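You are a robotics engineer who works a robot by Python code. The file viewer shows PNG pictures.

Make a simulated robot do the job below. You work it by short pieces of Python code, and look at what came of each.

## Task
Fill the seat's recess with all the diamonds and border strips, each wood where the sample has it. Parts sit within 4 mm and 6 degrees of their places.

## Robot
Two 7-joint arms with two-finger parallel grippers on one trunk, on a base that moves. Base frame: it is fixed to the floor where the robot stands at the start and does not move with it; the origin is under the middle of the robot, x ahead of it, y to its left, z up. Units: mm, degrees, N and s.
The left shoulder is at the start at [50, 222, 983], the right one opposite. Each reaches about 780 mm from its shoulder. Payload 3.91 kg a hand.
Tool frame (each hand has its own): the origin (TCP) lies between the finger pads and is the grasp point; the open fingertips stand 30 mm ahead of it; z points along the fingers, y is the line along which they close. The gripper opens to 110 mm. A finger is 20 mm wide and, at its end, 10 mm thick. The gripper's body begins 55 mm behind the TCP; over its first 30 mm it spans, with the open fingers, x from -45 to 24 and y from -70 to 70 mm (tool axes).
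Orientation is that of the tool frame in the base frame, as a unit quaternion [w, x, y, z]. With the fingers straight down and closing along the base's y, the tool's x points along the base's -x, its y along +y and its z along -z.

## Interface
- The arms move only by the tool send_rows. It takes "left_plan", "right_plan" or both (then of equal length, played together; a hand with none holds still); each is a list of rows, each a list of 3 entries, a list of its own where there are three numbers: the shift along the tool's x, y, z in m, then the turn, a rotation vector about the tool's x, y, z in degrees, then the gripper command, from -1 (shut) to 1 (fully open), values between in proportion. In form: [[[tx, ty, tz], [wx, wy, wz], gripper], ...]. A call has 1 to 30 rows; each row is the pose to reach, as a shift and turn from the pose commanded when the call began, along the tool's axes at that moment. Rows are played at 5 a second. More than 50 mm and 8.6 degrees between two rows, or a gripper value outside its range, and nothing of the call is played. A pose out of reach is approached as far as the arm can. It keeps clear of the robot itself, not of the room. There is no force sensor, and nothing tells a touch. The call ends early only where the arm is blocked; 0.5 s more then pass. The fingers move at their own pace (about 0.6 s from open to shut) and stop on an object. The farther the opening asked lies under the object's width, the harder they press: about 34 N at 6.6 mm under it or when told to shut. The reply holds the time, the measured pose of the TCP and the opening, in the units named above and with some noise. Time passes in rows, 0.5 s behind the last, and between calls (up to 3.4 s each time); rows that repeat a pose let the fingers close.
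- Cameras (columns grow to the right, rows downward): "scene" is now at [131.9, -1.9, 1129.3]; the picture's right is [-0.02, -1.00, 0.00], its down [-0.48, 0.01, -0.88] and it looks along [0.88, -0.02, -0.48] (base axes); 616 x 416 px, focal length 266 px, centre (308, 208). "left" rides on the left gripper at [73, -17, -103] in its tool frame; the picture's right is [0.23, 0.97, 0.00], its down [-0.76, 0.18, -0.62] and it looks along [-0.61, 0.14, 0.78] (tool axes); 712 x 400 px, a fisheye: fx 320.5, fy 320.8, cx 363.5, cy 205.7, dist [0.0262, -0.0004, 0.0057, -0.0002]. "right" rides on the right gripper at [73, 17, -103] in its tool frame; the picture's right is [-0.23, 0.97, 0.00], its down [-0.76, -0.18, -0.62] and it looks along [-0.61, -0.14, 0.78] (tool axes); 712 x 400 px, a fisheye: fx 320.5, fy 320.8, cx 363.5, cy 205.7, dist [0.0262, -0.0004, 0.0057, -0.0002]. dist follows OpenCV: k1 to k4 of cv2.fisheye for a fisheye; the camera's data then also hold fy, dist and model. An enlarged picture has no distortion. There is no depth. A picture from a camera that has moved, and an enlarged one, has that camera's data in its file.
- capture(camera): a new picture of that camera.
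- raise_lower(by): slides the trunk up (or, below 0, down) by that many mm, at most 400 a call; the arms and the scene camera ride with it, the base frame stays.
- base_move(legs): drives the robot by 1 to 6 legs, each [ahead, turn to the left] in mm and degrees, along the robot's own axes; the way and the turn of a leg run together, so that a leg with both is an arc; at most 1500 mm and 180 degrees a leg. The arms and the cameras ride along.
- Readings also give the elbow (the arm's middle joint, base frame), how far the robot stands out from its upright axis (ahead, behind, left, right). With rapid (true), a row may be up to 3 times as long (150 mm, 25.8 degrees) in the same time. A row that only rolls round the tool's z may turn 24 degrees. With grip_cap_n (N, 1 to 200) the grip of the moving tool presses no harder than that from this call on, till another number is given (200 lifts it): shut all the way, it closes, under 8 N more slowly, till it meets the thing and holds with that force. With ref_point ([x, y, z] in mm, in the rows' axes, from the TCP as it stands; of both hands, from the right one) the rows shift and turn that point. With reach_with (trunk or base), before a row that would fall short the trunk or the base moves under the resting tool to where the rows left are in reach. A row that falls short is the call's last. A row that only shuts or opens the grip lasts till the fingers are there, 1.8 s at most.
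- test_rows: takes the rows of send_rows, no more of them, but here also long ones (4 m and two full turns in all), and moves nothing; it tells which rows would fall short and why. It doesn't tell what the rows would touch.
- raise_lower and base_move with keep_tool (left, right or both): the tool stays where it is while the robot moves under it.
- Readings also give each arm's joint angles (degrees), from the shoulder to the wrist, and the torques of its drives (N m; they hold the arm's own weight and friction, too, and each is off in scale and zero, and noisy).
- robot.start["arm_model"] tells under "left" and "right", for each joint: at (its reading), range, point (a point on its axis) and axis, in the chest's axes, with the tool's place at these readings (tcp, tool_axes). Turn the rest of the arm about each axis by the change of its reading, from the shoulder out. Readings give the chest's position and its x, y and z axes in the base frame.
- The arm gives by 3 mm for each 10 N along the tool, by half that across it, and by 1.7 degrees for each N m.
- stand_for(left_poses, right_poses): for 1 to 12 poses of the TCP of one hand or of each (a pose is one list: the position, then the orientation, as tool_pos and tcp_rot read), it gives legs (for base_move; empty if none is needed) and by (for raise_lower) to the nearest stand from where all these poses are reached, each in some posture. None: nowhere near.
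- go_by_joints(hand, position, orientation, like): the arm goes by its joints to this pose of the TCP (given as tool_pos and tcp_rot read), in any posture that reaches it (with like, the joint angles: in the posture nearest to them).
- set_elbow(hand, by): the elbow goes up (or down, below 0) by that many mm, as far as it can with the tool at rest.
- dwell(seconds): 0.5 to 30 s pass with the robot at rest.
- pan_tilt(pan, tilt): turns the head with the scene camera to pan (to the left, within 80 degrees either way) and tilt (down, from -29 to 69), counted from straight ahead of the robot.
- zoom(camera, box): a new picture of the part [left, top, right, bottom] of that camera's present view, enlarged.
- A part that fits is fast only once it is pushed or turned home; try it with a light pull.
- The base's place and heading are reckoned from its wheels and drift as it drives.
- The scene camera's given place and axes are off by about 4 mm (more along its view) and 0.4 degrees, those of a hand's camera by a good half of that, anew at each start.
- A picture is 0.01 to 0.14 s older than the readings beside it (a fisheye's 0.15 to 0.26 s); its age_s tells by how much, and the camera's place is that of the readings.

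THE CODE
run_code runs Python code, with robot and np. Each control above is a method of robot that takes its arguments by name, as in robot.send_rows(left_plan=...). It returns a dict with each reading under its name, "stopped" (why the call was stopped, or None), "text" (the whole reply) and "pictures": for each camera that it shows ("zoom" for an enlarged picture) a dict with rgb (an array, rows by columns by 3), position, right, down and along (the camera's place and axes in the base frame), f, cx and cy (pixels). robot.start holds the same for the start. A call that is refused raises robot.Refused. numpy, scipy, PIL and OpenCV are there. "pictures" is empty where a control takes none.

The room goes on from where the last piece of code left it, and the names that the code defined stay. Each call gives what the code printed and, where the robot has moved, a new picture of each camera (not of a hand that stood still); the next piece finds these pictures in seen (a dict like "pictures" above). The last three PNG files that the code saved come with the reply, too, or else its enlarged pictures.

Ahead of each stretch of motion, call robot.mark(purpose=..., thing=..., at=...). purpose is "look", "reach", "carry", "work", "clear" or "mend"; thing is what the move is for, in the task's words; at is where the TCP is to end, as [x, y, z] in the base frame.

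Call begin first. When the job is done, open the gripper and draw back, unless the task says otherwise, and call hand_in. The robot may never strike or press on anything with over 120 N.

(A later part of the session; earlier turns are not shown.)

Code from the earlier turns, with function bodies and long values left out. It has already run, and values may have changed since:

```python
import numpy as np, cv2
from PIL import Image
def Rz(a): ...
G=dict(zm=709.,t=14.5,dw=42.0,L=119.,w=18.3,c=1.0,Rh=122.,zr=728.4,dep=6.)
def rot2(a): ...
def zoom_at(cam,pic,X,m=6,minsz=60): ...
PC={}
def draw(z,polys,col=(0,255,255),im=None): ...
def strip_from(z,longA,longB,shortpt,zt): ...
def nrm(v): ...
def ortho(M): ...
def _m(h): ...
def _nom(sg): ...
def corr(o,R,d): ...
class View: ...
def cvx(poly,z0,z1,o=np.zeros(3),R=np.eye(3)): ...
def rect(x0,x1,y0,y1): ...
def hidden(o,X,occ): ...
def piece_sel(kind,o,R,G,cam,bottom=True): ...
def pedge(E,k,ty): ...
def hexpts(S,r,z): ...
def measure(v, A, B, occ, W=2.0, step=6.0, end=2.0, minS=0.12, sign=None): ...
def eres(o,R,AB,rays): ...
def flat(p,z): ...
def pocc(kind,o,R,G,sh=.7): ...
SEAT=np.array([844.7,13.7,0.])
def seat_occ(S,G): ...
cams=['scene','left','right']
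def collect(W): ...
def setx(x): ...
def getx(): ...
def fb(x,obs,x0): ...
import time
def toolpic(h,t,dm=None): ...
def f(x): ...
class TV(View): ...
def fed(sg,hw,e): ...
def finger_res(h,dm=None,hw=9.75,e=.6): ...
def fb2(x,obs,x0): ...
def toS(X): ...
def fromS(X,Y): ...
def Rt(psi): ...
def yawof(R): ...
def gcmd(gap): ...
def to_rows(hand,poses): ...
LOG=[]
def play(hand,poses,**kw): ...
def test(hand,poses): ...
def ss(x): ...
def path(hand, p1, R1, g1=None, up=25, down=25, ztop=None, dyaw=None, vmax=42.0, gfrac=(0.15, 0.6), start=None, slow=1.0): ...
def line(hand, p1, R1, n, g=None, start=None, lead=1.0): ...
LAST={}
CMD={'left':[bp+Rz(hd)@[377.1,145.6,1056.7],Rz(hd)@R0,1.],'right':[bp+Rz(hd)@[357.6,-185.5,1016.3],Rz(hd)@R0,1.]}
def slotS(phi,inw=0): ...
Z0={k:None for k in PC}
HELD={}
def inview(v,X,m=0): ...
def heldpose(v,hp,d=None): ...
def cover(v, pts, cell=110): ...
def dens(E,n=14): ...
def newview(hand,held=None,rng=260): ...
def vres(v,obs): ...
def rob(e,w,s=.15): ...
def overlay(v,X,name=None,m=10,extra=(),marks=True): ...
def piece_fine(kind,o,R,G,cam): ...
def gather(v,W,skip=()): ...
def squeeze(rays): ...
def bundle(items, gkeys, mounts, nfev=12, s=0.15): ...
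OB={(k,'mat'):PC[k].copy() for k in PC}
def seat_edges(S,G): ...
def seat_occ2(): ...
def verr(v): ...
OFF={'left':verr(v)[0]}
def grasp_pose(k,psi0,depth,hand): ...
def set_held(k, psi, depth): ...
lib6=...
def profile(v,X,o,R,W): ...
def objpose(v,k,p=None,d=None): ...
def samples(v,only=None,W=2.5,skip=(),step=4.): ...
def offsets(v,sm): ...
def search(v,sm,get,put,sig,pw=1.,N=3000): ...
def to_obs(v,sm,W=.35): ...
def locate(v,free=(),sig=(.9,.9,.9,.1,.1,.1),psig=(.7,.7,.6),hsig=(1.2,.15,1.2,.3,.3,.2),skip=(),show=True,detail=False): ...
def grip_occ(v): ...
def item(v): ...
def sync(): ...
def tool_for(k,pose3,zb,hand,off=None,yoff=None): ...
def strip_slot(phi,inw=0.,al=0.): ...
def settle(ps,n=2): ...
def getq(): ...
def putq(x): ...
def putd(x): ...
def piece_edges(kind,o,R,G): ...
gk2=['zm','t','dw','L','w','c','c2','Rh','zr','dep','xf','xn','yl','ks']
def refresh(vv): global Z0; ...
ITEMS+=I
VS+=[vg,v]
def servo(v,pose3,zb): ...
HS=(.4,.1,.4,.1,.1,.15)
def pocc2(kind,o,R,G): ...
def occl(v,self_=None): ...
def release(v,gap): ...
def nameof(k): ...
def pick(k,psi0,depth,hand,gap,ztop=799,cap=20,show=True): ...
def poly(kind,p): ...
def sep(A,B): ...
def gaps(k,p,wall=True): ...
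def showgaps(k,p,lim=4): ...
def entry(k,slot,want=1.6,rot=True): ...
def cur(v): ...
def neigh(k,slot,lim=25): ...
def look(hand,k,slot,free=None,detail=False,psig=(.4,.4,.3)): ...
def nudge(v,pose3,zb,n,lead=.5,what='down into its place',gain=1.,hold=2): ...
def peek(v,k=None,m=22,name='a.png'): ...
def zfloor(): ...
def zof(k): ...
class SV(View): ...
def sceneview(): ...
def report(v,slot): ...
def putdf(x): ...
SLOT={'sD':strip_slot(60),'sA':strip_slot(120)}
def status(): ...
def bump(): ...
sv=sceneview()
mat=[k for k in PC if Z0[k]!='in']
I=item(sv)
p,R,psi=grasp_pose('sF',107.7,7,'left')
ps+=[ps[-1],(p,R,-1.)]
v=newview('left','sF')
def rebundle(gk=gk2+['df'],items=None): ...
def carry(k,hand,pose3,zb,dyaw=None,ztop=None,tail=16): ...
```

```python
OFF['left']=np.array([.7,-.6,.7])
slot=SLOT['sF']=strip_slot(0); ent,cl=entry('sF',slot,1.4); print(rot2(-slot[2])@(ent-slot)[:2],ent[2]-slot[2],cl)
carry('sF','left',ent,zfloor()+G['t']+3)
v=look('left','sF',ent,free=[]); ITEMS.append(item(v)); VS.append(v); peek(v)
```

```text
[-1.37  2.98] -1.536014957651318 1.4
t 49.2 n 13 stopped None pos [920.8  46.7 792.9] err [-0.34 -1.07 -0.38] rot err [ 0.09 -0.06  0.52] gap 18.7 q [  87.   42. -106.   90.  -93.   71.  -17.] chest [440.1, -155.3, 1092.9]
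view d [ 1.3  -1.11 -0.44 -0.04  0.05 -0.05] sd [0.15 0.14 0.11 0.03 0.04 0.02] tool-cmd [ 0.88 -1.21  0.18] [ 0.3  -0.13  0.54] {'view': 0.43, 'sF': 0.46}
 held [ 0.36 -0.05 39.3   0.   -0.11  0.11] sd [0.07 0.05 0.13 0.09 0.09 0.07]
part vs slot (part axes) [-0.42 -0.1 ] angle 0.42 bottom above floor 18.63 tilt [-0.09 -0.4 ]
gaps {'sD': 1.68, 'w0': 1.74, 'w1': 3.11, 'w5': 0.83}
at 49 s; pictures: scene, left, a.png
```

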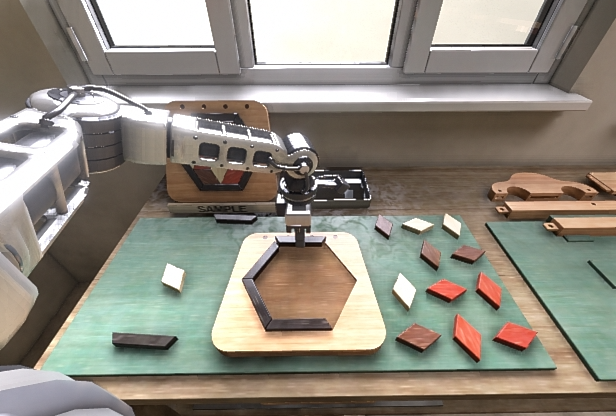

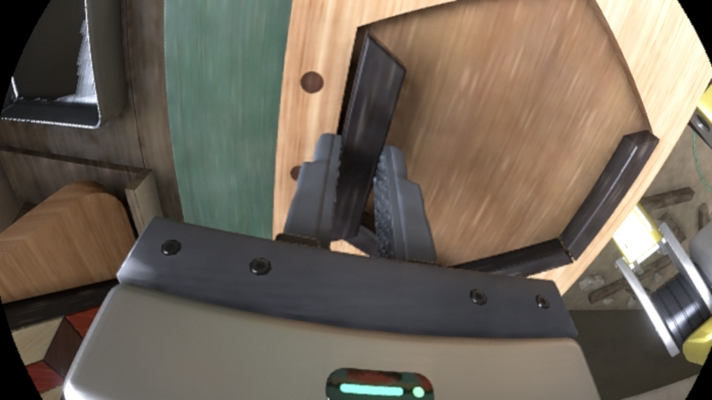

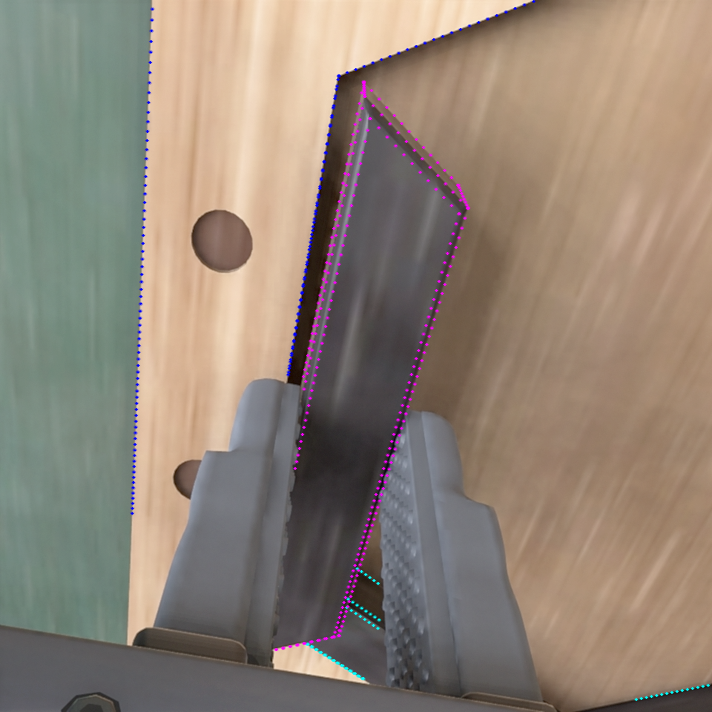

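```python
def blend(v,tg,g=.7):
    c,_=cur(v); d=tg-c; d[2]=(d[2]+90)%180-90; return c+d*g
nudge(v,blend(v,ent),zfloor()+1.0,5)
v=look('left','sF',ent,free=[]); ITEMS.append(item(v)); VS.append(v)
c,z=cur(v)
if z-zfloor()<2.5:
    tg=strip_slot(0,-.3,0); tg[2]+=.3
    nudge(v,tg,zfloor()+.9,3,lead=1,what='against the wall')
    v=look('left','sF',slot,free=[])
peek(v)
```

```text
t 50.7 n 7 stopped None pos [921.1  48.1 775.4] err [ 0.04 -0.12 -0.26] rot err [ 0.12 -0.22  0.15] gap 18.7 q [  85.   41. -107.   89.  -94.   70.  -18.] chest [439.9, -155.5, 1092.9]
view d [ 0.98 -0.59 -0.7  -0.11 -0.13 -0.16] sd [0.11 0.12 0.09 0.03 0.03 0.02] tool-cmd [ 1.52 -1.43  0.6 ] [ 0.31 -0.21  0.26] {'view': 0.43, 'sF': 0.4}
 held [ 0.34 -0.03 39.45 -0.01 -0.12  0.09] sd [0.07 0.05 0.12 0.09 0.09 0.08]
part vs slot (part axes) [-0.4  -0.74] angle -0.16 bottom above floor 1.27 tilt [-0.16 -0.42]
gaps {'sD': 2.16, 'w0': 0.51, 'w1': 2.59, 'w5': 0.74}
t 51.8 n 5 stopped None pos [923.7  51.5 776. ] err [0.88 0.41 0.71] rot err [ 0.03 -0.16  0.06] gap 18.7 q [  85.   42. -107.   88.  -94.   70.  -17.] chest [440.0, -155.4, 1092.9]
view d [ 0.2  -0.67 -0.21 -0.12 -0.01 -0.14] sd [0.14 0.13 0.1  0.04 0.04 0.01] tool-cmd [ 1.2  -1.54  0.76] [ 0.17 -0.11  0.15] {'view': 0.43, 'sF': 0.34}
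 held [ 0.36 -0.03 39.47 -0.02 -0.15  0.12] sd [0.07 0.06 0.13 0.1  0.09 0.09]
part vs slot (part axes) [ 0.09 -0.08] angle 0.22 bottom above floor 1.04 tilt [-0.03 -0.3 ]
gaps {'sD': 1.01, 'w0': -0.3, 'w1': 0.48, 'w5': 0.47}
at 52 s; pictures: scene, left, a.png
```

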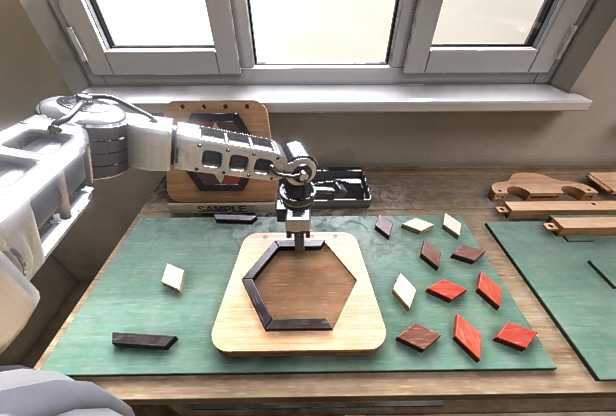

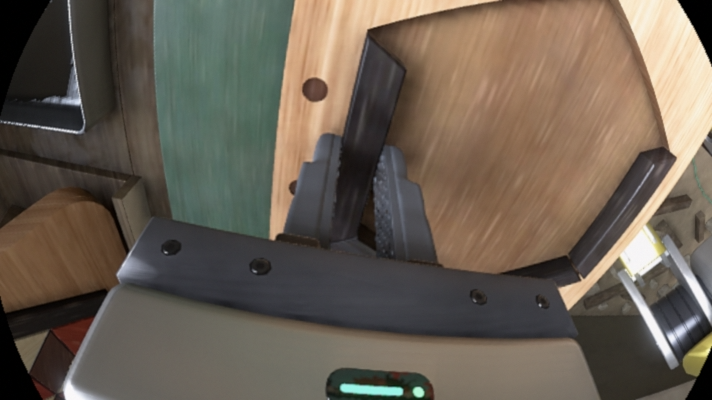

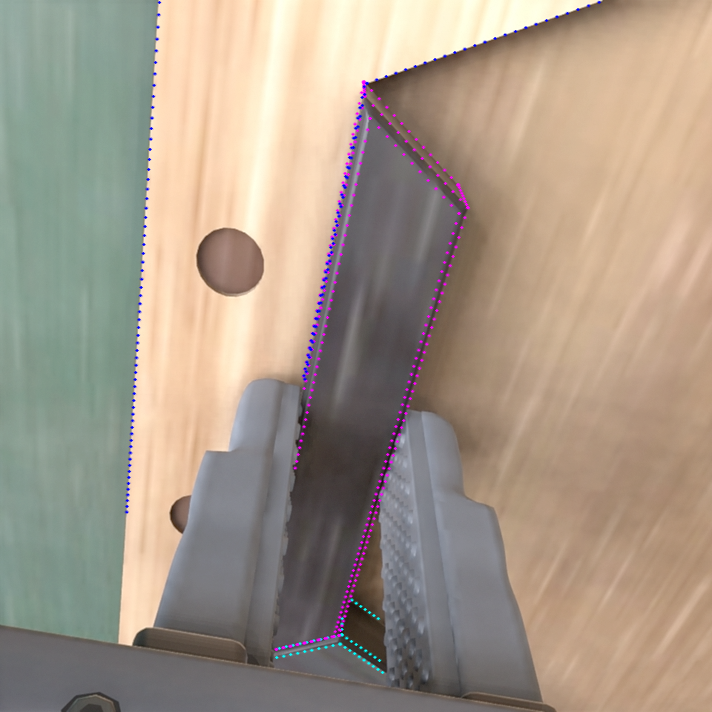

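```python
ITEMS.append(item(v)); VS.append(v)
release(v,32); bump()
v=pick('sE',86.3,7,'left',36,ztop=801,show=False); ITEMS.append(item(v)); VS.append(v)
assert 18<LAST['left']['left_finger_gap']<20 and 36<HELD['sE'][2]<42
slot=SLOT['sE']=strip_slot(300); ent,cl=entry('sE',slot,1.4); print(rot2(-slot[2])@(ent-slot)[:2],ent[2]-slot[2],cl)
carry('sE','left',ent,zfloor()+G['t']+3)
v=look('left','sE',ent,free=[]); ITEMS.append(item(v)); VS.append(v); peek(v)
```

```text
t 52.4 n 1 stopped None pos [923.8  51.7 776. ] err [0.98 0.61 0.71] rot err [ 0.03 -0.16  0.06] gap 32.5 q [  85.   42. -107.   88.  -94.   70.  -17.] chest [440.1, -155.3, 1092.9]
t 55.8 n 12 stopped None pos [951.9 252.6 756.2] err [ 0.18 -0.78  0.01] rot err [0.04 0.25 0.23] gap 18.6 q [  80.   54. -104.   64.  -86.   67.  -58.] chest [438.7, -156.0, 1097.8]
view d [-0.07 -0.64 -0.51  0.13  0.05  0.08] sd [0.16 0.25 0.23 0.05 0.05 0.06] tool-cmd [ 0.83 -1.49 -0.17] [-0.01  0.18  0.18] {'view': 0.43, 'sE': 0.35}
 held [-0.79  0.05 38.19 -0.02 -0.02 -0.21] sd [0.09 0.06 0.15 0.11 0.11 0.08]
part now [952.11 252.6  717.82] was [952.42 252.78 109.72] mat 717.712772115915
[-1.38  2.98] -1.5385966210541255 1.4
t 59.5 n 18 stopped None pos [909.8 -43.5 793. ] err [ 0.51 -0.39  0.79] rot err [0.   0.   0.28] gap 18.6 q [  85.   30. -104.   89.  -94.   73.  -66.] chest [438.7, -156.3, 1094.8]
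view d [ 0.08  0.82 -0.07  0.14  0.1   0.1 ] sd [0.06 0.08 0.03 0.03 0.01 0.01] tool-cmd [ 1.55 -0.72  0.39] [-0.12  0.24  0.2 ] {'view': 0.4, 'sE': 0.39}
 held [-0.95  0.   38.29 -0.02 -0.03 -0.16] sd [0.07 0.05 0.13 0.09 0.09 0.07]
part vs slot (part axes) [ 0.43 -0.71] angle 0.25 bottom above floor 18.76 tilt [0.24 0.08]
gaps {'sF': 1.31, 'w0': 2.02, 'w4': 1.3, 'w5': 0.94}
at 60 s; pictures: scene, left, a.png
```

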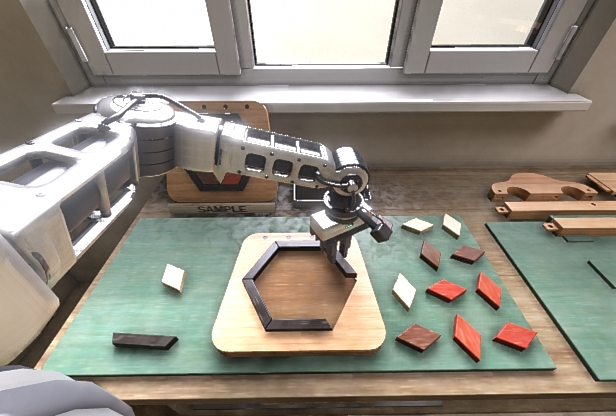

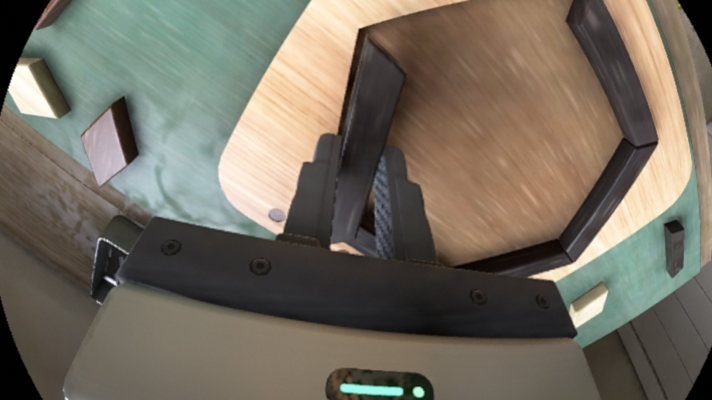

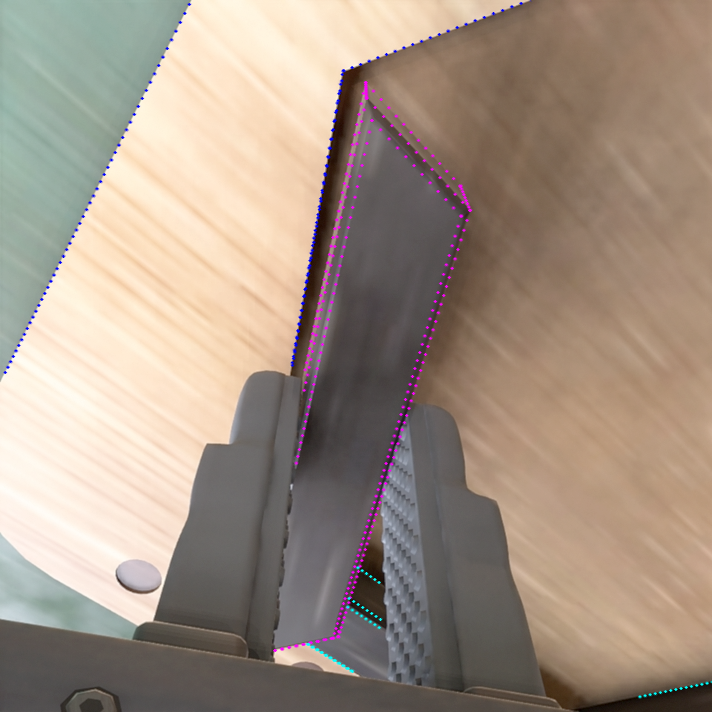

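```python
nudge(v,blend(v,ent,.85),zfloor()+1.0,5)
v=look('left','sE',ent,free=[]); ITEMS.append(item(v)); VS.append(v)
c,z=cur(v)
if z-zfloor()<2.5:
    tg=strip_slot(300,-.3,.5); tg[2]+=.2
    nudge(v,tg,zfloor()+.9,3,lead=1,what='against the wall')
    v=look('left','sE',slot,free=[])
peek(v)
```

```text
t 61.0 n 7 stopped None pos [908.  -44.  774.4] err [-0.43 -0.89 -0.04] rot err [ 0.21  0.1  -0.01] gap 18.6 q [  83.   29. -105.   88.  -96.   72.  -66.] chest [438.6, -156.4, 1094.8]
view d [ 0.95 -1.36 -0.53  0.02  0.07  0.03] sd [0.06 0.08 0.03 0.03 0.01 0.01] tool-cmd [ 0.4  -1.42 -0.03] [ 0.1   0.14 -0.02] {'view': 0.4, 'sE': 0.34}
 held [-0.93 -0.   38.08 -0.02 -0.02 -0.24] sd [0.07 0.05 0.13 0.09 0.09 0.08]
part vs slot (part axes) [-1.23  0.47] angle -0.27 bottom above floor 0.79 tilt [ 0.14 -0.13]
gaps {'sF': 2.32, 'w0': 3.86, 'w4': 0.71, 'w5': 1.63}
t 62.1 n 5 stopped None pos [913.8 -43.  774.7] err [ 0.56 -0.17  0.15] rot err [0.05 0.15 0.03] gap 18.6 q [  83.   29. -105.   87.  -96.   72.  -65.] chest [438.6, -156.3, 1094.8]
view d [ 0.84  1.06  0.04  0.01  0.05 -0.03] sd [0.07 0.08 0.03 0.03 0.01 0.01] tool-cmd [-0.12 -1.12  0.96] [0.11 0.1  0.04] {'view': 0.4, 'sE': 0.37}
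 held [-1.    0.08 38.29  0.01  0.02 -0.28] sd [0.07 0.05 0.13 0.09 0.09 0.07]
part vs slot (part axes) [0.53 0.47] angle 0.22 bottom above floor 1.69 tilt [ 0.1  -0.08]
gaps {'sF': 0.45, 'w0': 0.37, 'w4': 1.13, 'w5': 0.25}
at 62 s; pictures: scene, left, a.png
```

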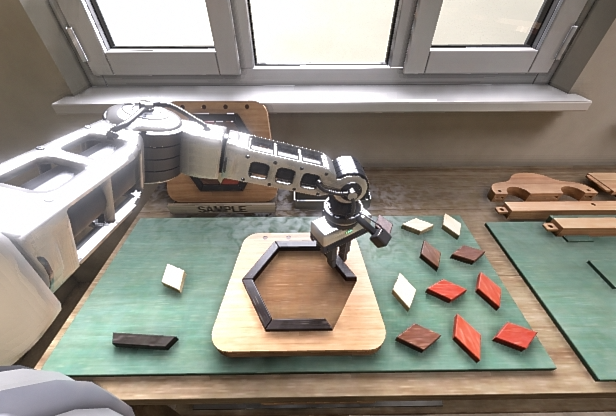

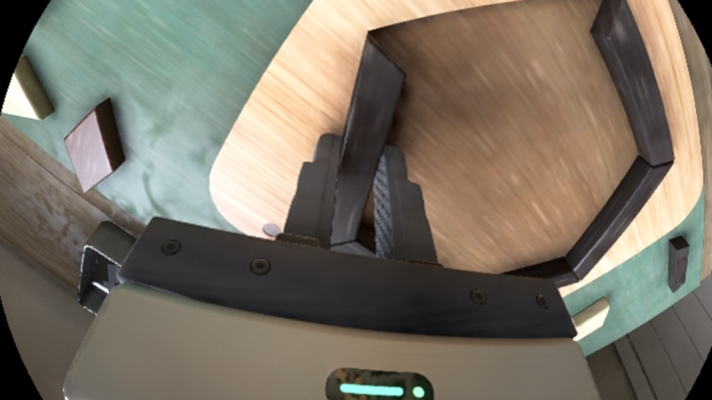

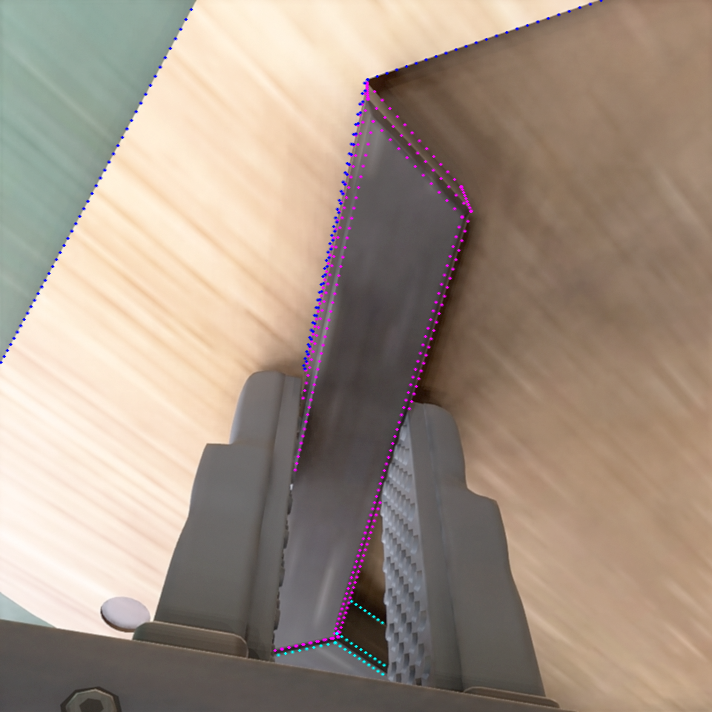

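```python
ITEMS.append(item(v)); VS.append(v)
OFF['left']=np.array([.8,-.9,.6])
release(v,32); bump()
v=pick('sC',86,7,'left',36,ztop=801); ITEMS.append(item(v)); VS.append(v)
sv=sceneview(); mat=[k for k in PC if Z0[k]!='in']
locate(sv,free=[k for k in PC if Z0[k]=='in'],skip=mat,psig=(.3,.3,.2)); status(); ITEMS.append(item(sv))
overlay(sv,np.array([np.r_[fromS(x,y),745] for x in (-108,20) for y in (-35,-125)]),'b.png',2);
```

```text
t 62.7 n 1 stopped None pos [913.9 -43.  774.7] err [ 0.66 -0.17  0.15] rot err [0.05 0.15 0.03] gap 32.9 q [  83.   29. -105.   87.  -96.   72.  -65.] chest [438.7, -156.3, 1094.8]
t 67.0 n 16 stopped None pos [624.7 225.7 755.8] err [-0.47 -0.42 -0.49] rot err [ 0.23  0.12 -0.05] gap 18.6 q [  77.  109. -120.  136. -121.   59.  -34.] chest [438.7, -156.3, 1095.1]
view d [-0.33  0.05  0.16 -0.01 -0.03  0.01] sd [0.26 0.31 0.32 0.09 0.09 0.09] tool-cmd [ 0.44 -0.78 -0.59] [ 0.18  0.14 -0.06] {'view': 0.39, 'sC': 0.39}
 held [ 0.84 -0.01 37.68 -0.02 -0.05  0.06] sd [0.07 0.05 0.14 0.11 0.1  0.07]
part now [625.81 224.67 718.01] was [625.97 225.22 109.43] mat 717.712772115915
view d [ 0.2  -0.42  0.27 -0.04 -0.02  0.02] sd [0.44 0.31 0.11 0.03 0.04 0.03] tool-cmd [0. 0. 0.] [0. 0. 0.] {'view': 0.5, 'sA': 0.3, 'sB': 0.3, 'sD': 0.36, 'sE': 0.35, 'sF': 0.32}
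 moved sA [-0.03 -0.06  0.02]
 moved sB [-0.07 -0.14 -0.06]
 moved sD [-0.08  0.06 -0.02]
 moved sE [ 0.41  0.1  -0.06]
 moved sF [ 0.22 -0.16 -0.13]
sA [ 0.64 -0.54] -0.06 {'sB': 1.36, 'sD': 1.42, 'w1': 0.82, 'w2': -0.6, 'w3': -0.33}
sB [ 0.63 -0.29] -0.19 {'sA': 1.36, 'w2': 0.99, 'w3': -0.48, 'w4': -0.24}
sD [0.44 0.13] -0.11 {'sA': 1.42, 'sF': 1.46, 'w0': 1.0, 'w1': 0.02, 'w2': 0.16}
sE [0.85 0.2 ] 0.16 {'sF': 0.13, 'w0': -0.06, 'w4': 1.29, 'w5': 0.04}
sF [-0.15 -0.22] 0.09 {'sD': 1.46, 'sE': 0.13, 'w0': -0.31, 'w1': 0.56, 'w5': 0.25}
at 67 s; pictures: scene, left, a.png, b.png
```

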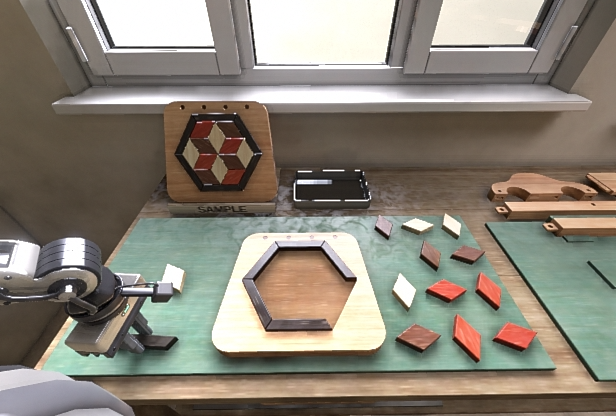

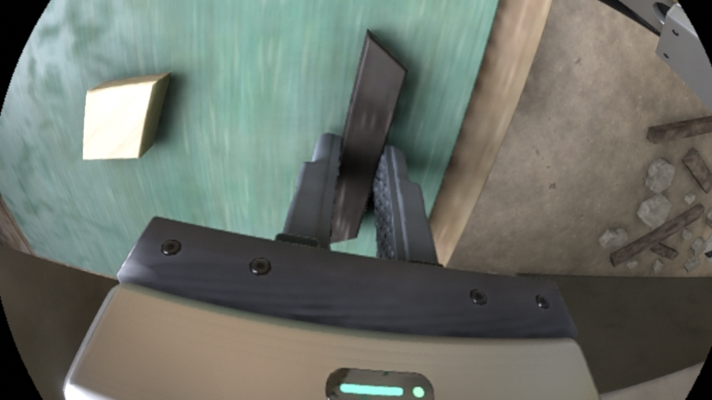

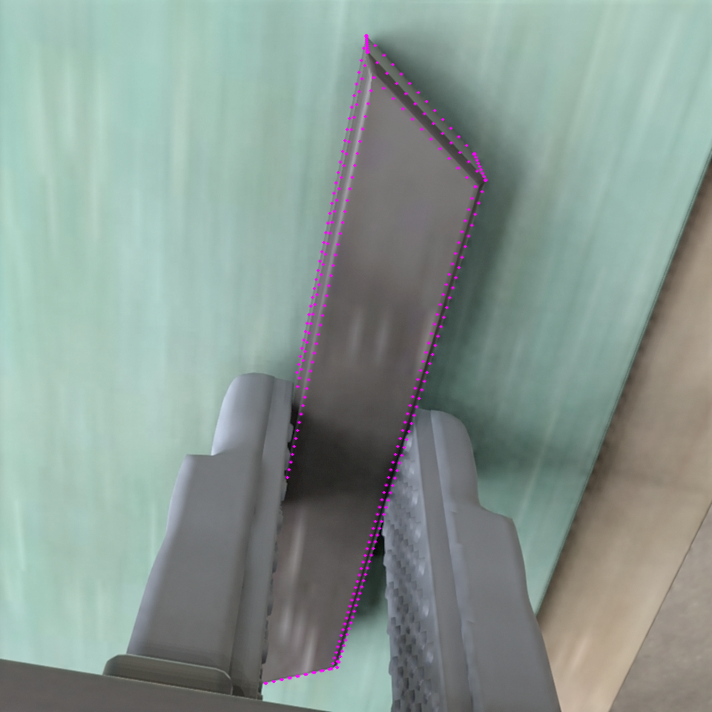

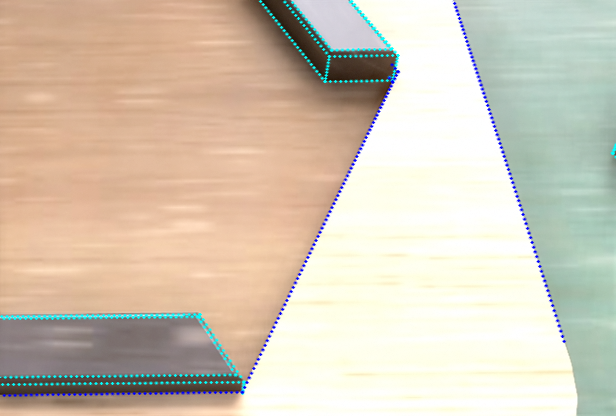

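```python
slot=SLOT['sC']=strip_slot(240); ent,cl=entry('sC',slot,1.4); print(rot2(-slot[2])@(ent-slot)[:2],ent[2]-slot[2],cl,showgaps('sC',ent))
al=(rot2(-slot[2])@(ent-slot)[:2])[0]
ent1=strip_slot(240,-1.5,al); print(showgaps('sC',ent1))
carry('sC','left',ent1,zfloor()+G['t']+3,dyaw=-116)
v=look('left','sC',ent1,free=['sB','sE'],psig=(.3,.3,.15)); ITEMS.append(item(v)); VS.append(v); peek(v)
```

```text
[0.48 0.97] 0.27550912121057536 0.6898447201225318 {'sB': 0.69, 'sE': 0.69, 'w3': 1.32, 'w4': 0.69, 'w5': 0.69}
{'sB': 1.85, 'sE': 2.05, 'w3': 0.18, 'w4': -1.5, 'w5': -0.65}
t 71.9 n 24 stopped None pos [828.9 -81.8 791.2] err [ 0.71 -0.03 -0.59] rot err [-0.11  0.12  0.25] gap 18.6 q [  85.   29. -106.  106. -100.   74. -106.] chest [439.6, -155.7, 1093.8]
view d [-0.96  0.24 -0.21 -0.08 -0.07  0.13] sd [0.09 0.08 0.03 0.02 0.02 0.01] tool-cmd [ 1.57 -0.81  0.28] [-0.09  0.02  0.29] {'view': 0.38, 'sB': 0.39, 'sE': 0.5, 'sC': 0.43}
 moved sB [0.15 0.48 0.05]
 moved sE [-0.08  0.06 -0.01]
 held [ 0.87  0.02 37.65  0.   -0.02  0.01] sd [0.06 0.05 0.12 0.09 0.09 0.06]
part vs slot (part axes) [0.73 0.15] angle 0.24 bottom above floor 18.89 tilt [-0.   0.1]
gaps {'sB': 2.62, 'sE': 1.2, 'w3': 0.8, 'w4': -1.6, 'w5': -1.12}
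at 72 s; pictures: scene, left, a.png
```

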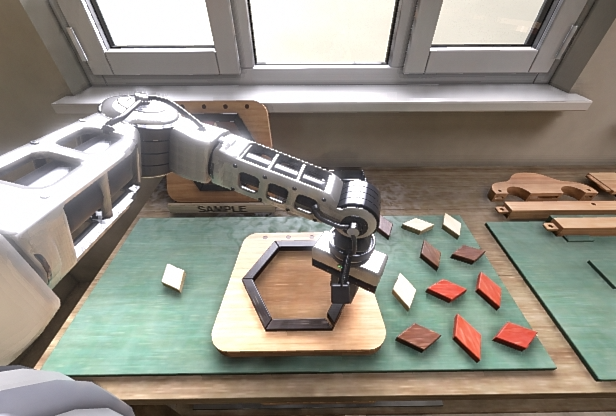

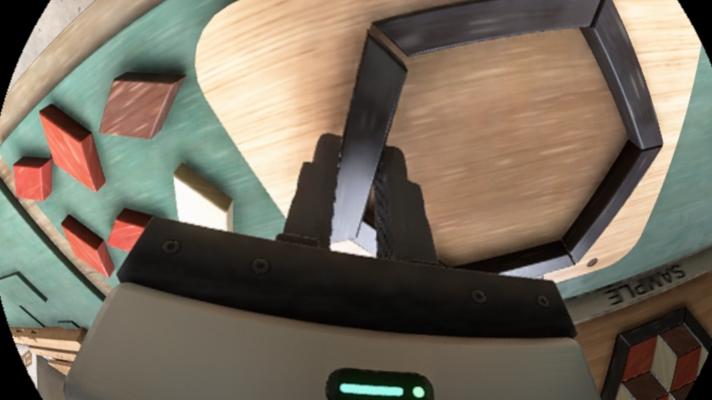

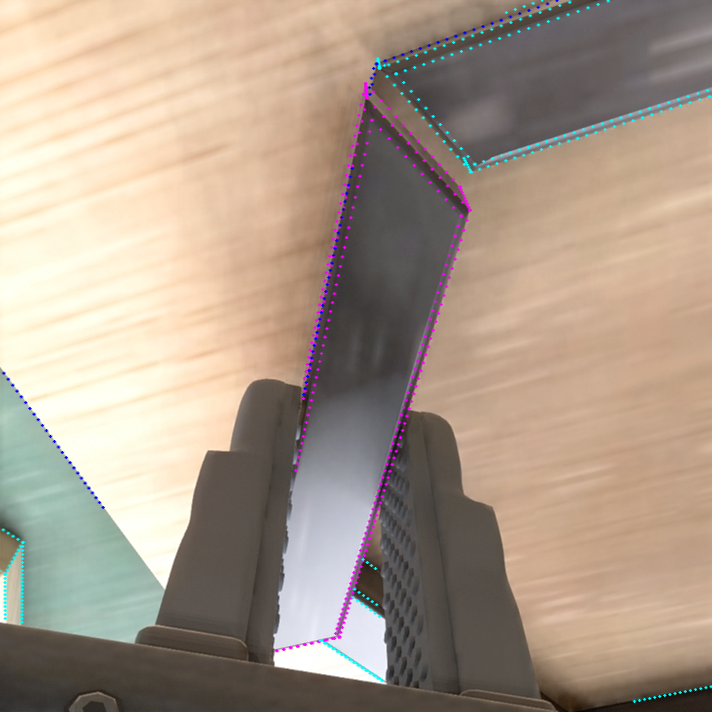

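```python
r=robot.dwell(seconds=1.0); LAST['left']=r; print(r['left_tool_pos'],r['left_joint angles'],LOG[-1][2]['left_joint angles'])
v=look('left','sC',ent1,free=[])
p,R,g=CMD['left']; c,z=cur(v)
robot.mark(purpose='carry',thing='last border strip down between its neighbours',at=(p+[0,0,G['zr']+2-z]).tolist())
r=play('left',settle(line('left',p+[0,0,G['zr']+2-z],R,3),2)); print(r['left_joint angles'])
v=look('left','sC',ent1,free=[]); peek(v)
```

```text
[828.9, -81.7, 791.3] [84.9, 29.2, -105.8, 106.4, -99.8, 73.8, -105.7] [84.9, 29.2, -105.8, 106.4, -99.8, 73.7, -105.7]
view d [-0.09 -0.37  0.23 -0.07 -0.07  0.12] sd [0.05 0.07 0.03 0.02 0.01 0.01] tool-cmd [ 1.23  0.09 -0.25] [-0.07  0.03  0.31] {'view': 0.38, 'sC': 0.42}
 held [ 0.86  0.03 37.65  0.02  0.   -0.01] sd [0.07 0.05 0.12 0.09 0.09 0.06]
part vs slot (part axes) [0.28 1.02] angle 0.24 bottom above floor 18.35 tilt [0.04 0.09]
gaps {'sB': 1.8, 'sE': 1.15, 'w3': 0.85, 'w4': -0.73, 'w5': -0.3}
t 74.0 n 5 stopped None pos [828.5 -82.8 782.1] err [ 0.31 -1.03 -0.47] rot err [-0.11  0.12  0.25] gap 18.6 q [  84.   29. -106.  106. -101.   73. -106.] chest [439.6, -155.7, 1093.8]
[83.8, 28.8, -106.4, 105.9, -100.9, 73.0, -105.5]
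view d [-0.66 -0.11 -0.64  0.05  0.08  0.02] sd [0.05 0.07 0.03 0.02 0.01 0.01] tool-cmd [-0.02 -0.44 -0.28] [-0.06  0.02  0.28] {'view': 0.37, 'sC': 0.41}
 held [ 0.78  0.11 38.16  0.01  0.06 -0.01] sd [0.08 0.05 0.14 0.09 0.09 0.07]
part vs slot (part axes) [-0.82  0.44] angle 0.20 bottom above floor 8.60 tilt [0.08 0.06]
gaps {'sB': 1.13, 'sE': 2.41, 'w3': -0.38, 'w4': -1.26, 'w5': 0.35}
at 74 s; pictures: scene, left, a.png
```

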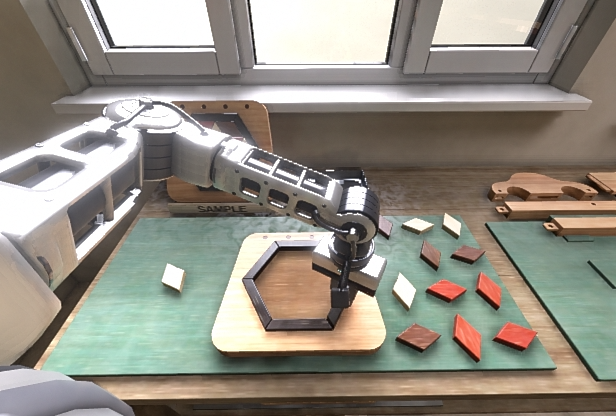

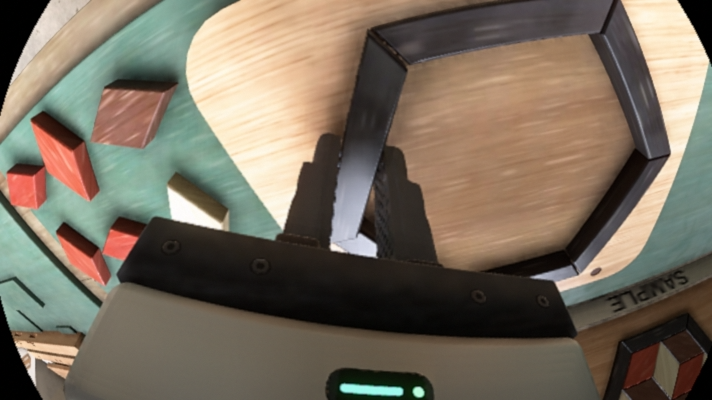

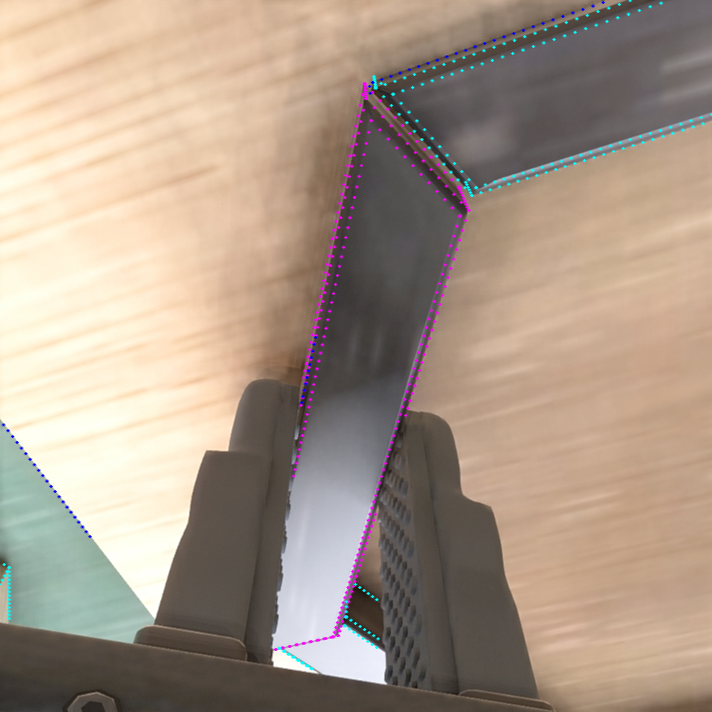

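```python
print(verr(v)[0],v.o)
for i in range(4):
    r=robot.dwell(seconds=.5); LAST['left']=r
    v=newview('left','sC'); locate(v,hsig=HS,show=False); print(r['time_s'],verr(v)[0],verr(v)[1],r['left_tool_pos'],v.o,r['chest position'],HELD['sC'][:3])
report(v,slot); peek(v)
```

```text
[-0.02 -0.44 -0.28] [754.2 -90.3 884.9]
74.5 [-0.02 -0.57 -0.24] [-0.07 -0.02  0.28] [828.6, -82.9, 782.3] [754.2 -90.4 885. ] [439.6, -155.7, 1093.8] [ 0.77  0.15 38.21]
75.0 [ 0.05 -0.56 -0.16] [-0.08 -0.03  0.28] [828.6, -82.9, 782.3] [754.3 -90.4 885.1] [439.6, -155.7, 1093.8] [ 0.76  0.17 38.25]
75.5 [ 0.06 -0.56 -0.17] [-0.08 -0.    0.29] [828.6, -82.9, 782.3] [754.3 -90.4 885. ] [439.6, -155.7, 1093.8] [ 0.76  0.18 38.25]
76.0 [ 0.06 -0.55 -0.19] [-0.08  0.01  0.29] [828.6, -82.9, 782.3] [754.3 -90.4 885. ] [439.6, -155.7, 1093.8] [ 0.76  0.19 38.26]
part vs slot (part axes) [-0.22 -1.1 ] angle 0.25 bottom above floor 8.59 tilt [ 0.08 -0.02]
at 76 s; pictures: scene, a.png
```

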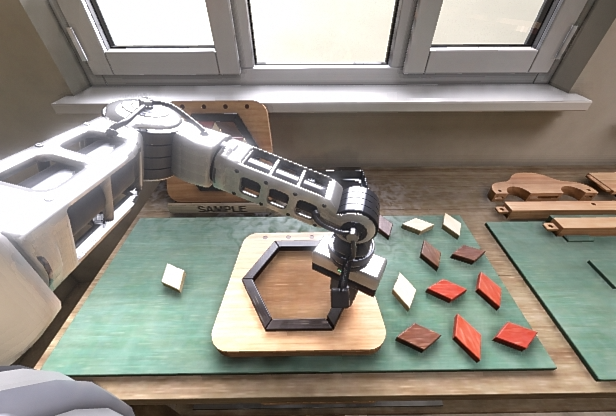

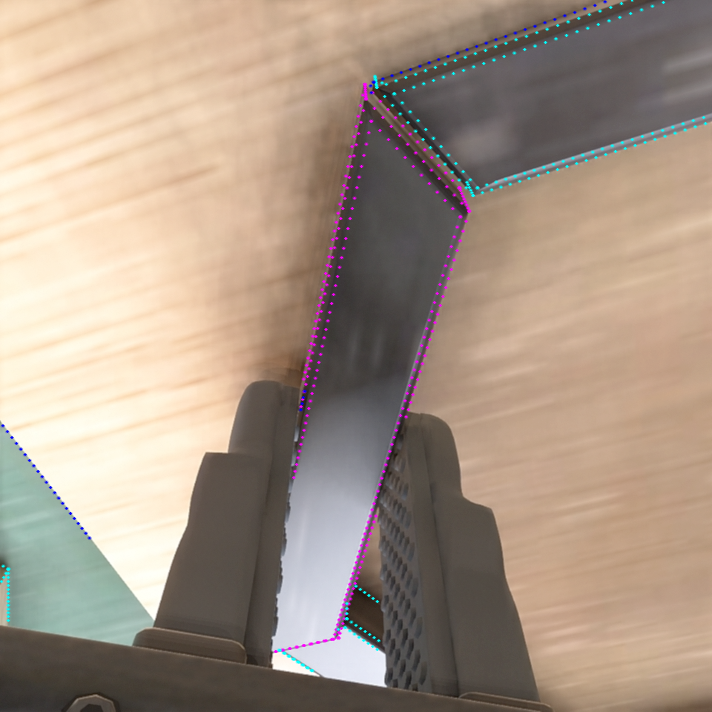

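```python
src='def locate'+lib6.split('def locate')[1]
src=src.replace("H0=HELD[h].copy() if h else None;","H0=HELD[h]*[1,0,1,0,0,1] if h else None;"); exec(src)
HS=(.4,.1,.4,.15,.15,.15)
ITEMS.append(item(v)); VS.append(v)
ent,cl=entry('sC',slot,1.4); print(rot2(-slot[2])@(ent-slot)[:2],ent[2]-slot[2],cl)
e2=rot2(-slot[2])@(ent-slot)[:2]; tg=strip_slot(240,e2[1]+.3,e2[0]); tg[2]+=.15
nudge(v,tg,G['zr']+1.3,2,lead=1,what='in over the recess')
v=look('left','sC',slot,free=[]); peek(v)
```

```text
[0.39 0.98] 0.22143241423663085 0.7471363575924208
t 76.9 n 4 stopped None pos [828.9 -80.1 782.4] err [-0.16 -0.57 -0.  ] rot err [-0.11  0.12  0.35] gap 18.6 q [  84.   29. -106.  106. -101.   73. -106.] chest [439.6, -155.7, 1093.8]
view d [ 0.31 -1.13 -1.22 -0.02  0.04 -0.03] sd [0.05 0.07 0.03 0.02 0.01 0.01] tool-cmd [ 0.08 -0.56 -0.18] [-0.07  0.01  0.38] {'view': 0.38, 'sC': 0.43}
 held [ 0.84  0.06 38.12  0.09  0.07  0.05] sd [0.1  0.05 0.17 0.14 0.12 0.07]
part vs slot (part axes) [0.34 1.1 ] angle 0.26 bottom above floor 8.58 tilt [0.09 0.15]
gaps {'sB': 0.66, 'sE': 0.7, 'w3': 1.26, 'w4': 0.82, 'w5': 0.86}
at 77 s; pictures: scene, a.png
```

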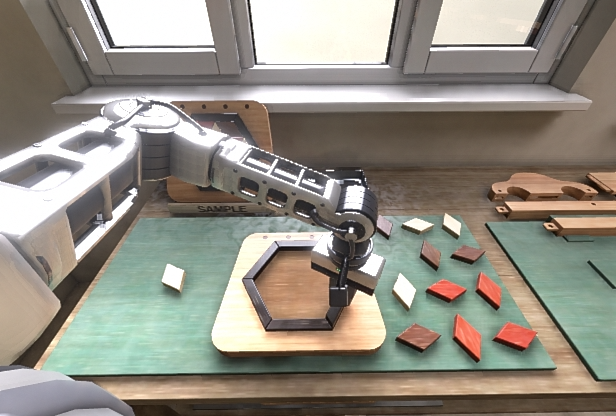

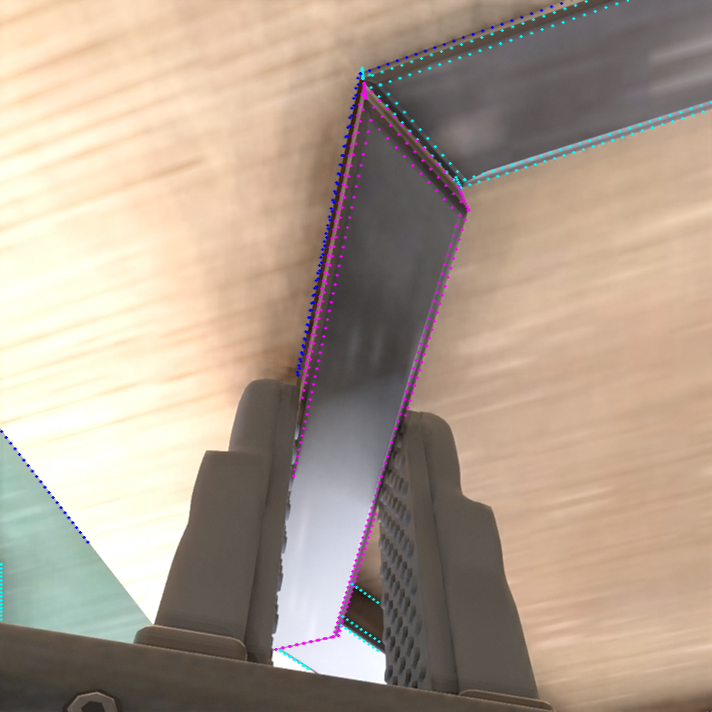

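```python
nudge(v,cur(v)[0],zfloor()+1.3,3,lead=1)
v=look('left','sC',slot,free=[]); c,z=cur(v)
if z-zfloor()<2.5:
    nudge(v,strip_slot(240,0,.2),zfloor()+1.2,2,lead=1,what='against the wall',hold=1)
    v=look('left','sC',slot,free=[])
peek(v)
```

```text
t 78.0 n 5 stopped None pos [828.9 -79.5 774.7] err [-0.15  0.08 -0.43] rot err [-0.11  0.12  0.35] gap 18.6 q [  83.   29. -107.  106. -102.   72. -106.] chest [439.6, -155.7, 1093.8]
view d [-1.51 -1.55  0.38  0.06 -0.05 -0.04] sd [0.05 0.09 0.03 0.03 0.01 0.01] tool-cmd [-0.67 -0.42 -0.31] [-0.08  0.08  0.42] {'view': 0.38, 'sC': 0.44}
 held [ 0.96 -0.01 37.63  0.07 -0.09  0.03] sd [0.1  0.05 0.18 0.14 0.12 0.07]
part vs slot (part axes) [-0.6   1.02] angle 0.28 bottom above floor 1.66 tilt [-0.    0.16]
gaps {'sB': -0.12, 'sE': 1.54, 'w3': 0.4, 'w4': 0.73, 'w5': 1.65}
t 78.7 n 3 stopped None pos [829.4 -80.6 775.1] err [-0.28  0.14  0.43] rot err [0.01 0.11 0.17] gap 18.6 q [  83.   29. -107.  105. -102.   72. -106.] chest [439.5, -155.6, 1093.8]
view d [ 0.69 -0.73 -0.86  0.09 -0.05  0.01] sd [0.05 0.09 0.03 0.03 0.01 0.01] tool-cmd [-0.44  0.41  0.61] [-0.05  0.1   0.19] {'view': 0.37, 'sC': 0.44}
 held [ 1.09 -0.03 37.42  0.05 -0.07  0.01] sd [0.1  0.05 0.17 0.14 0.12 0.06]
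part vs slot (part axes) [0.15 0.8 ] angle -0.25 bottom above floor 2.34 tilt [0.04 0.11]
gaps {'sB': 0.45, 'sE': 1.2, 'w3': 1.14, 'w4': 0.55, 'w5': 0.7}
at 79 s; pictures: scene, left, a.png
```

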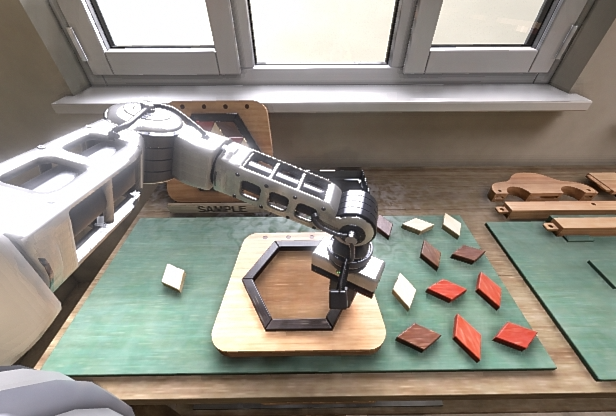

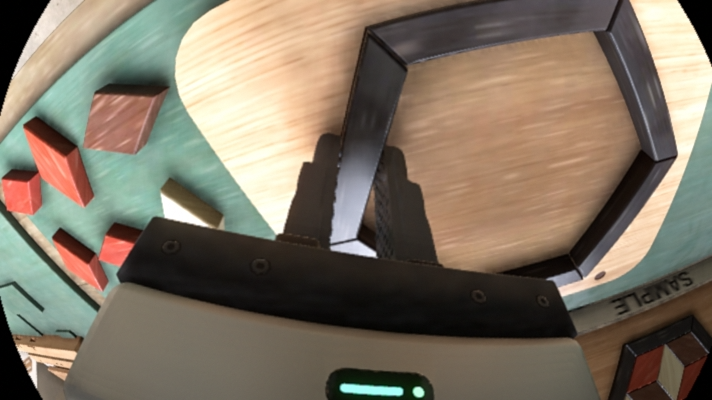

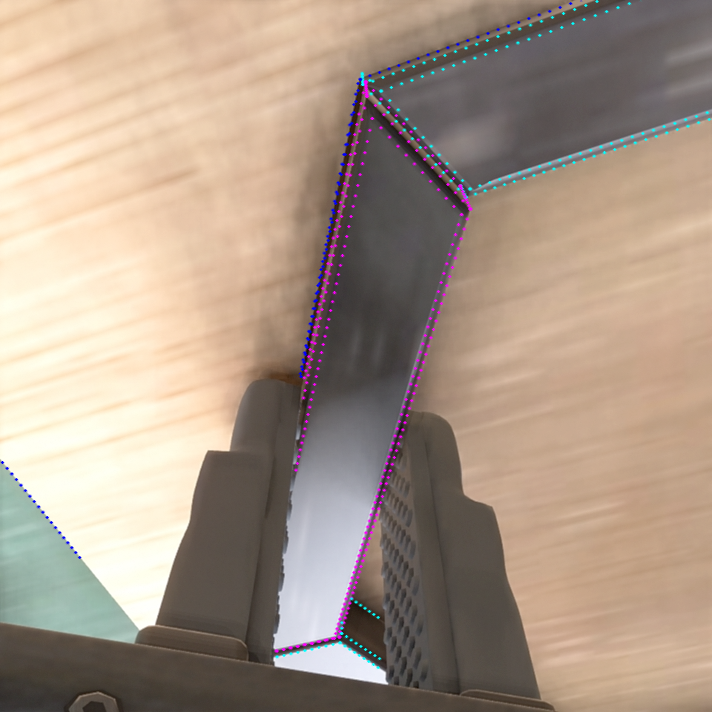

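```python
o,R=heldpose(v,HELD['sC']); E=piece_edges('s',o,R,G)
X=np.vstack([E[0,2,0]+R@[x,y,z] for x in (-3,22) for y in (-5,8) for z in (0,16)])
z=zoom_at('left',v.cp(),X,3,40); im=(255*(z['rgb']/255.)**.6).astype(np.uint8)
Image.fromarray(np.hstack([im,overlay(v,X,None,3)])).save('a.png')
```

```text
at 79 s; pictures: a.png
```

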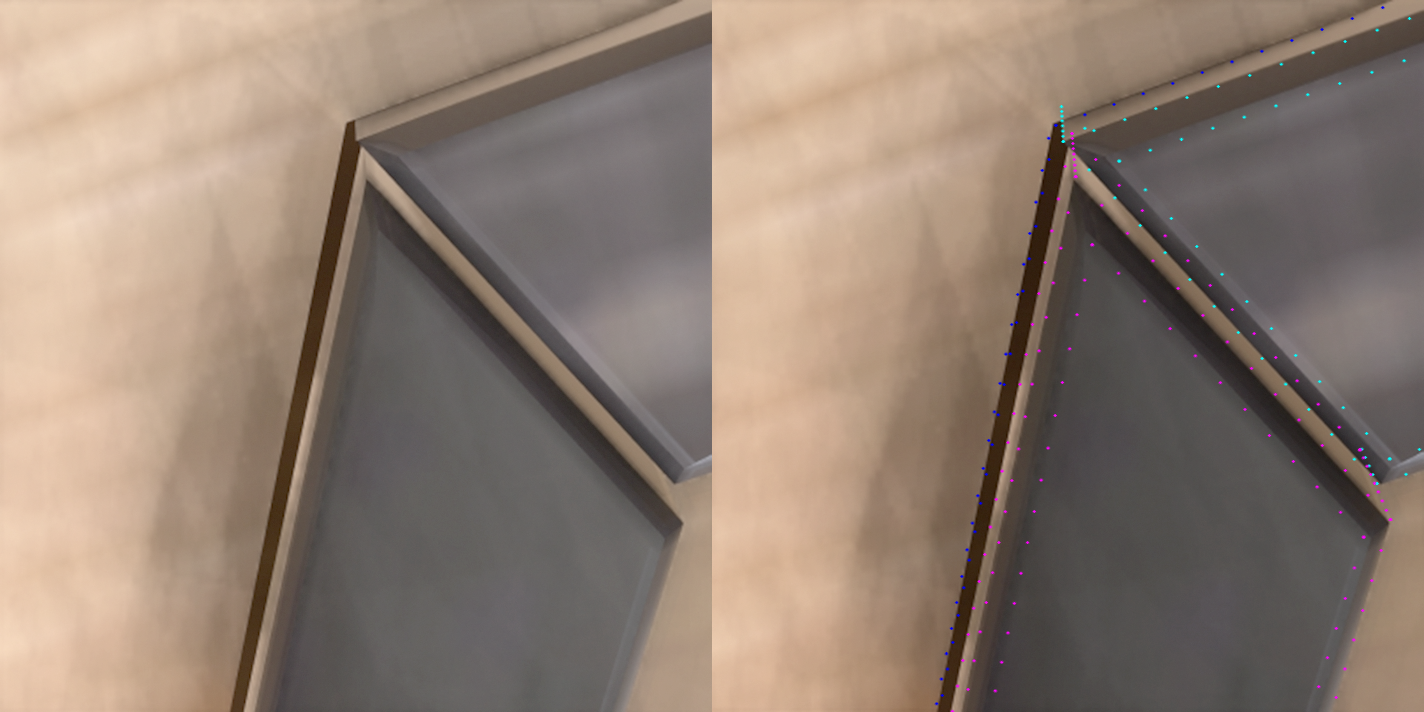

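```python
tg=strip_slot(240,0,.2); tg[2]-=.1
nudge(v,tg,zfloor()+1.6,2,lead=1,what='home against the wall',hold=1)
v=look('left','sC',slot,free=[]); ITEMS.append(item(v)); VS.append(v)
c,z=cur(v); assert gaps('sC',c)['w4']<.5
release(v,32); bump()
OFF['left']=np.array([.7,-.7,.5])
v=pick('L0',6.3,6,'left',58,ztop=801); ITEMS.append(item(v)); VS.append(v)
sv=sceneview(); mat=[k for k in PC if Z0[k]!='in']
locate(sv,free=[k for k in PC if Z0[k]=='in'],skip=mat,psig=(.3,.3,.2)); status(); ITEMS.append(item(sv))
overlay(sv,hexpts(SEAT,122,745),'b.png',2);
```

```text
t 79.4 n 3 stopped None pos [828.2 -80.3 774.4] err [-1.37  1.28  0.46] rot err [0.24 0.1  0.26] gap 18.6 q [  83.   28. -107.  105. -102.   73. -106.] chest [439.2, -155.4, 1093.8]
view d [ 0.34 -0.71 -1.07  0.04 -0.03 -0.04] sd [0.05 0.08 0.03 0.03 0.01 0.01] tool-cmd [-0.4   0.59  1.3 ] [0.19 0.07 0.33] {'view': 0.38, 'sC': 0.37}
 held [ 0.85  0.03 37.59 -0.01  0.   -0.02] sd [0.11 0.06 0.18 0.14 0.12 0.07]
part vs slot (part axes) [0.4  0.35] angle 0.01 bottom above floor 2.11 tilt [ 0.07 -0.2 ]
gaps {'sB': 1.01, 'sE': 1.14, 'w3': 1.03, 'w4': 0.34, 'w5': 0.34}
t 80.0 n 1 stopped None pos [830.4 -82.8 773.4] err [ 0.83 -1.22 -0.54] rot err [-0.13 -0.22  0.37] gap 33.0 q [  83.   28. -107.  105. -102.   72. -106.] chest [439.6, -155.8, 1093.7]
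t 84.1 n 15 stopped None pos [747.8 272.6 757.3] err [-1.15  1.68 -0.09] rot err [-0.11 -0.03 -0.11] gap 40.6 q [  81.   91. -112.  112. -102.   62. -125.] chest [439.0, -155.6, 1095.9]
view d [ 0.08 -0.67 -0.17 -0.22  0.1  -0.19] sd [0.2  0.29 0.34 0.07 0.06 0.06] tool-cmd [-0.06 -0.09 -0.58] [ 0.04 -0.06  0.14] {'view': 0.43, 'L0': 0.4}
 held [ 0.06 -0.01 40.4   0.02 -0.02 29.99] sd [0.12 0.05 0.28 0.11 0.12 0.1 ]
part now [748.88 270.82 716.4 ] was [749.65 270.22  59.65] mat 717.712772115915
view d [ 0.16 -0.45  0.3  -0.04 -0.02  0.  ] sd [0.42 0.31 0.11 0.03 0.04 0.03] tool-cmd [0. 0. 0.] [0. 0. 0.] {'view': 0.49, 'sA': 0.31, 'sB': 0.28, 'sC': 0.26, 'sD': 0.37, 'sE': 0.34, 'sF': 0.34}
 moved sA [0.06 0.01 0.01]
 moved sB [-0.15 -0.29  0.02]
 moved sC [-0.64  0.03 -0.03]
 moved sD [-0.06 -0.15  0.16]
 moved sE [0.17 0.1  0.04]
 moved sF [ 0.06  0.07 -0.05]
sA [ 0.59 -0.5 ] -0.05 {'sB': 1.24, 'sD': 1.16, 'w1': 0.79, 'w2': -0.55, 'w3': -0.26}
sB [ 0.46 -0.22] -0.12 {'sA': 1.24, 'sC': 0.41, 'w2': 0.85, 'w3': -0.34, 'w4': -0.03}
sC [-0.24  0.31] -0.02 {'sB': 0.41, 'sE': 1.92, 'w3': 0.47, 'w4': 0.29, 'w5': 0.87}
sD [0.48 0.29] 0.06 {'sA': 1.16, 'sF': 1.55, 'w0': 1.06, 'w1': 0.23, 'w2': 0.26}
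sE [1.03 0.22] 0.19 {'sC': 1.92, 'sF': -0.01, 'w0': -0.19, 'w4': 1.44, 'w5': 0.02}
sF [-0.1  -0.31] 0.04 {'sD': 1.55, 'sE': -0.01, 'w0': -0.35, 'w1': 0.46, 'w5': 0.26}
at 84 s; pictures: scene, left, a.png, b.png
```

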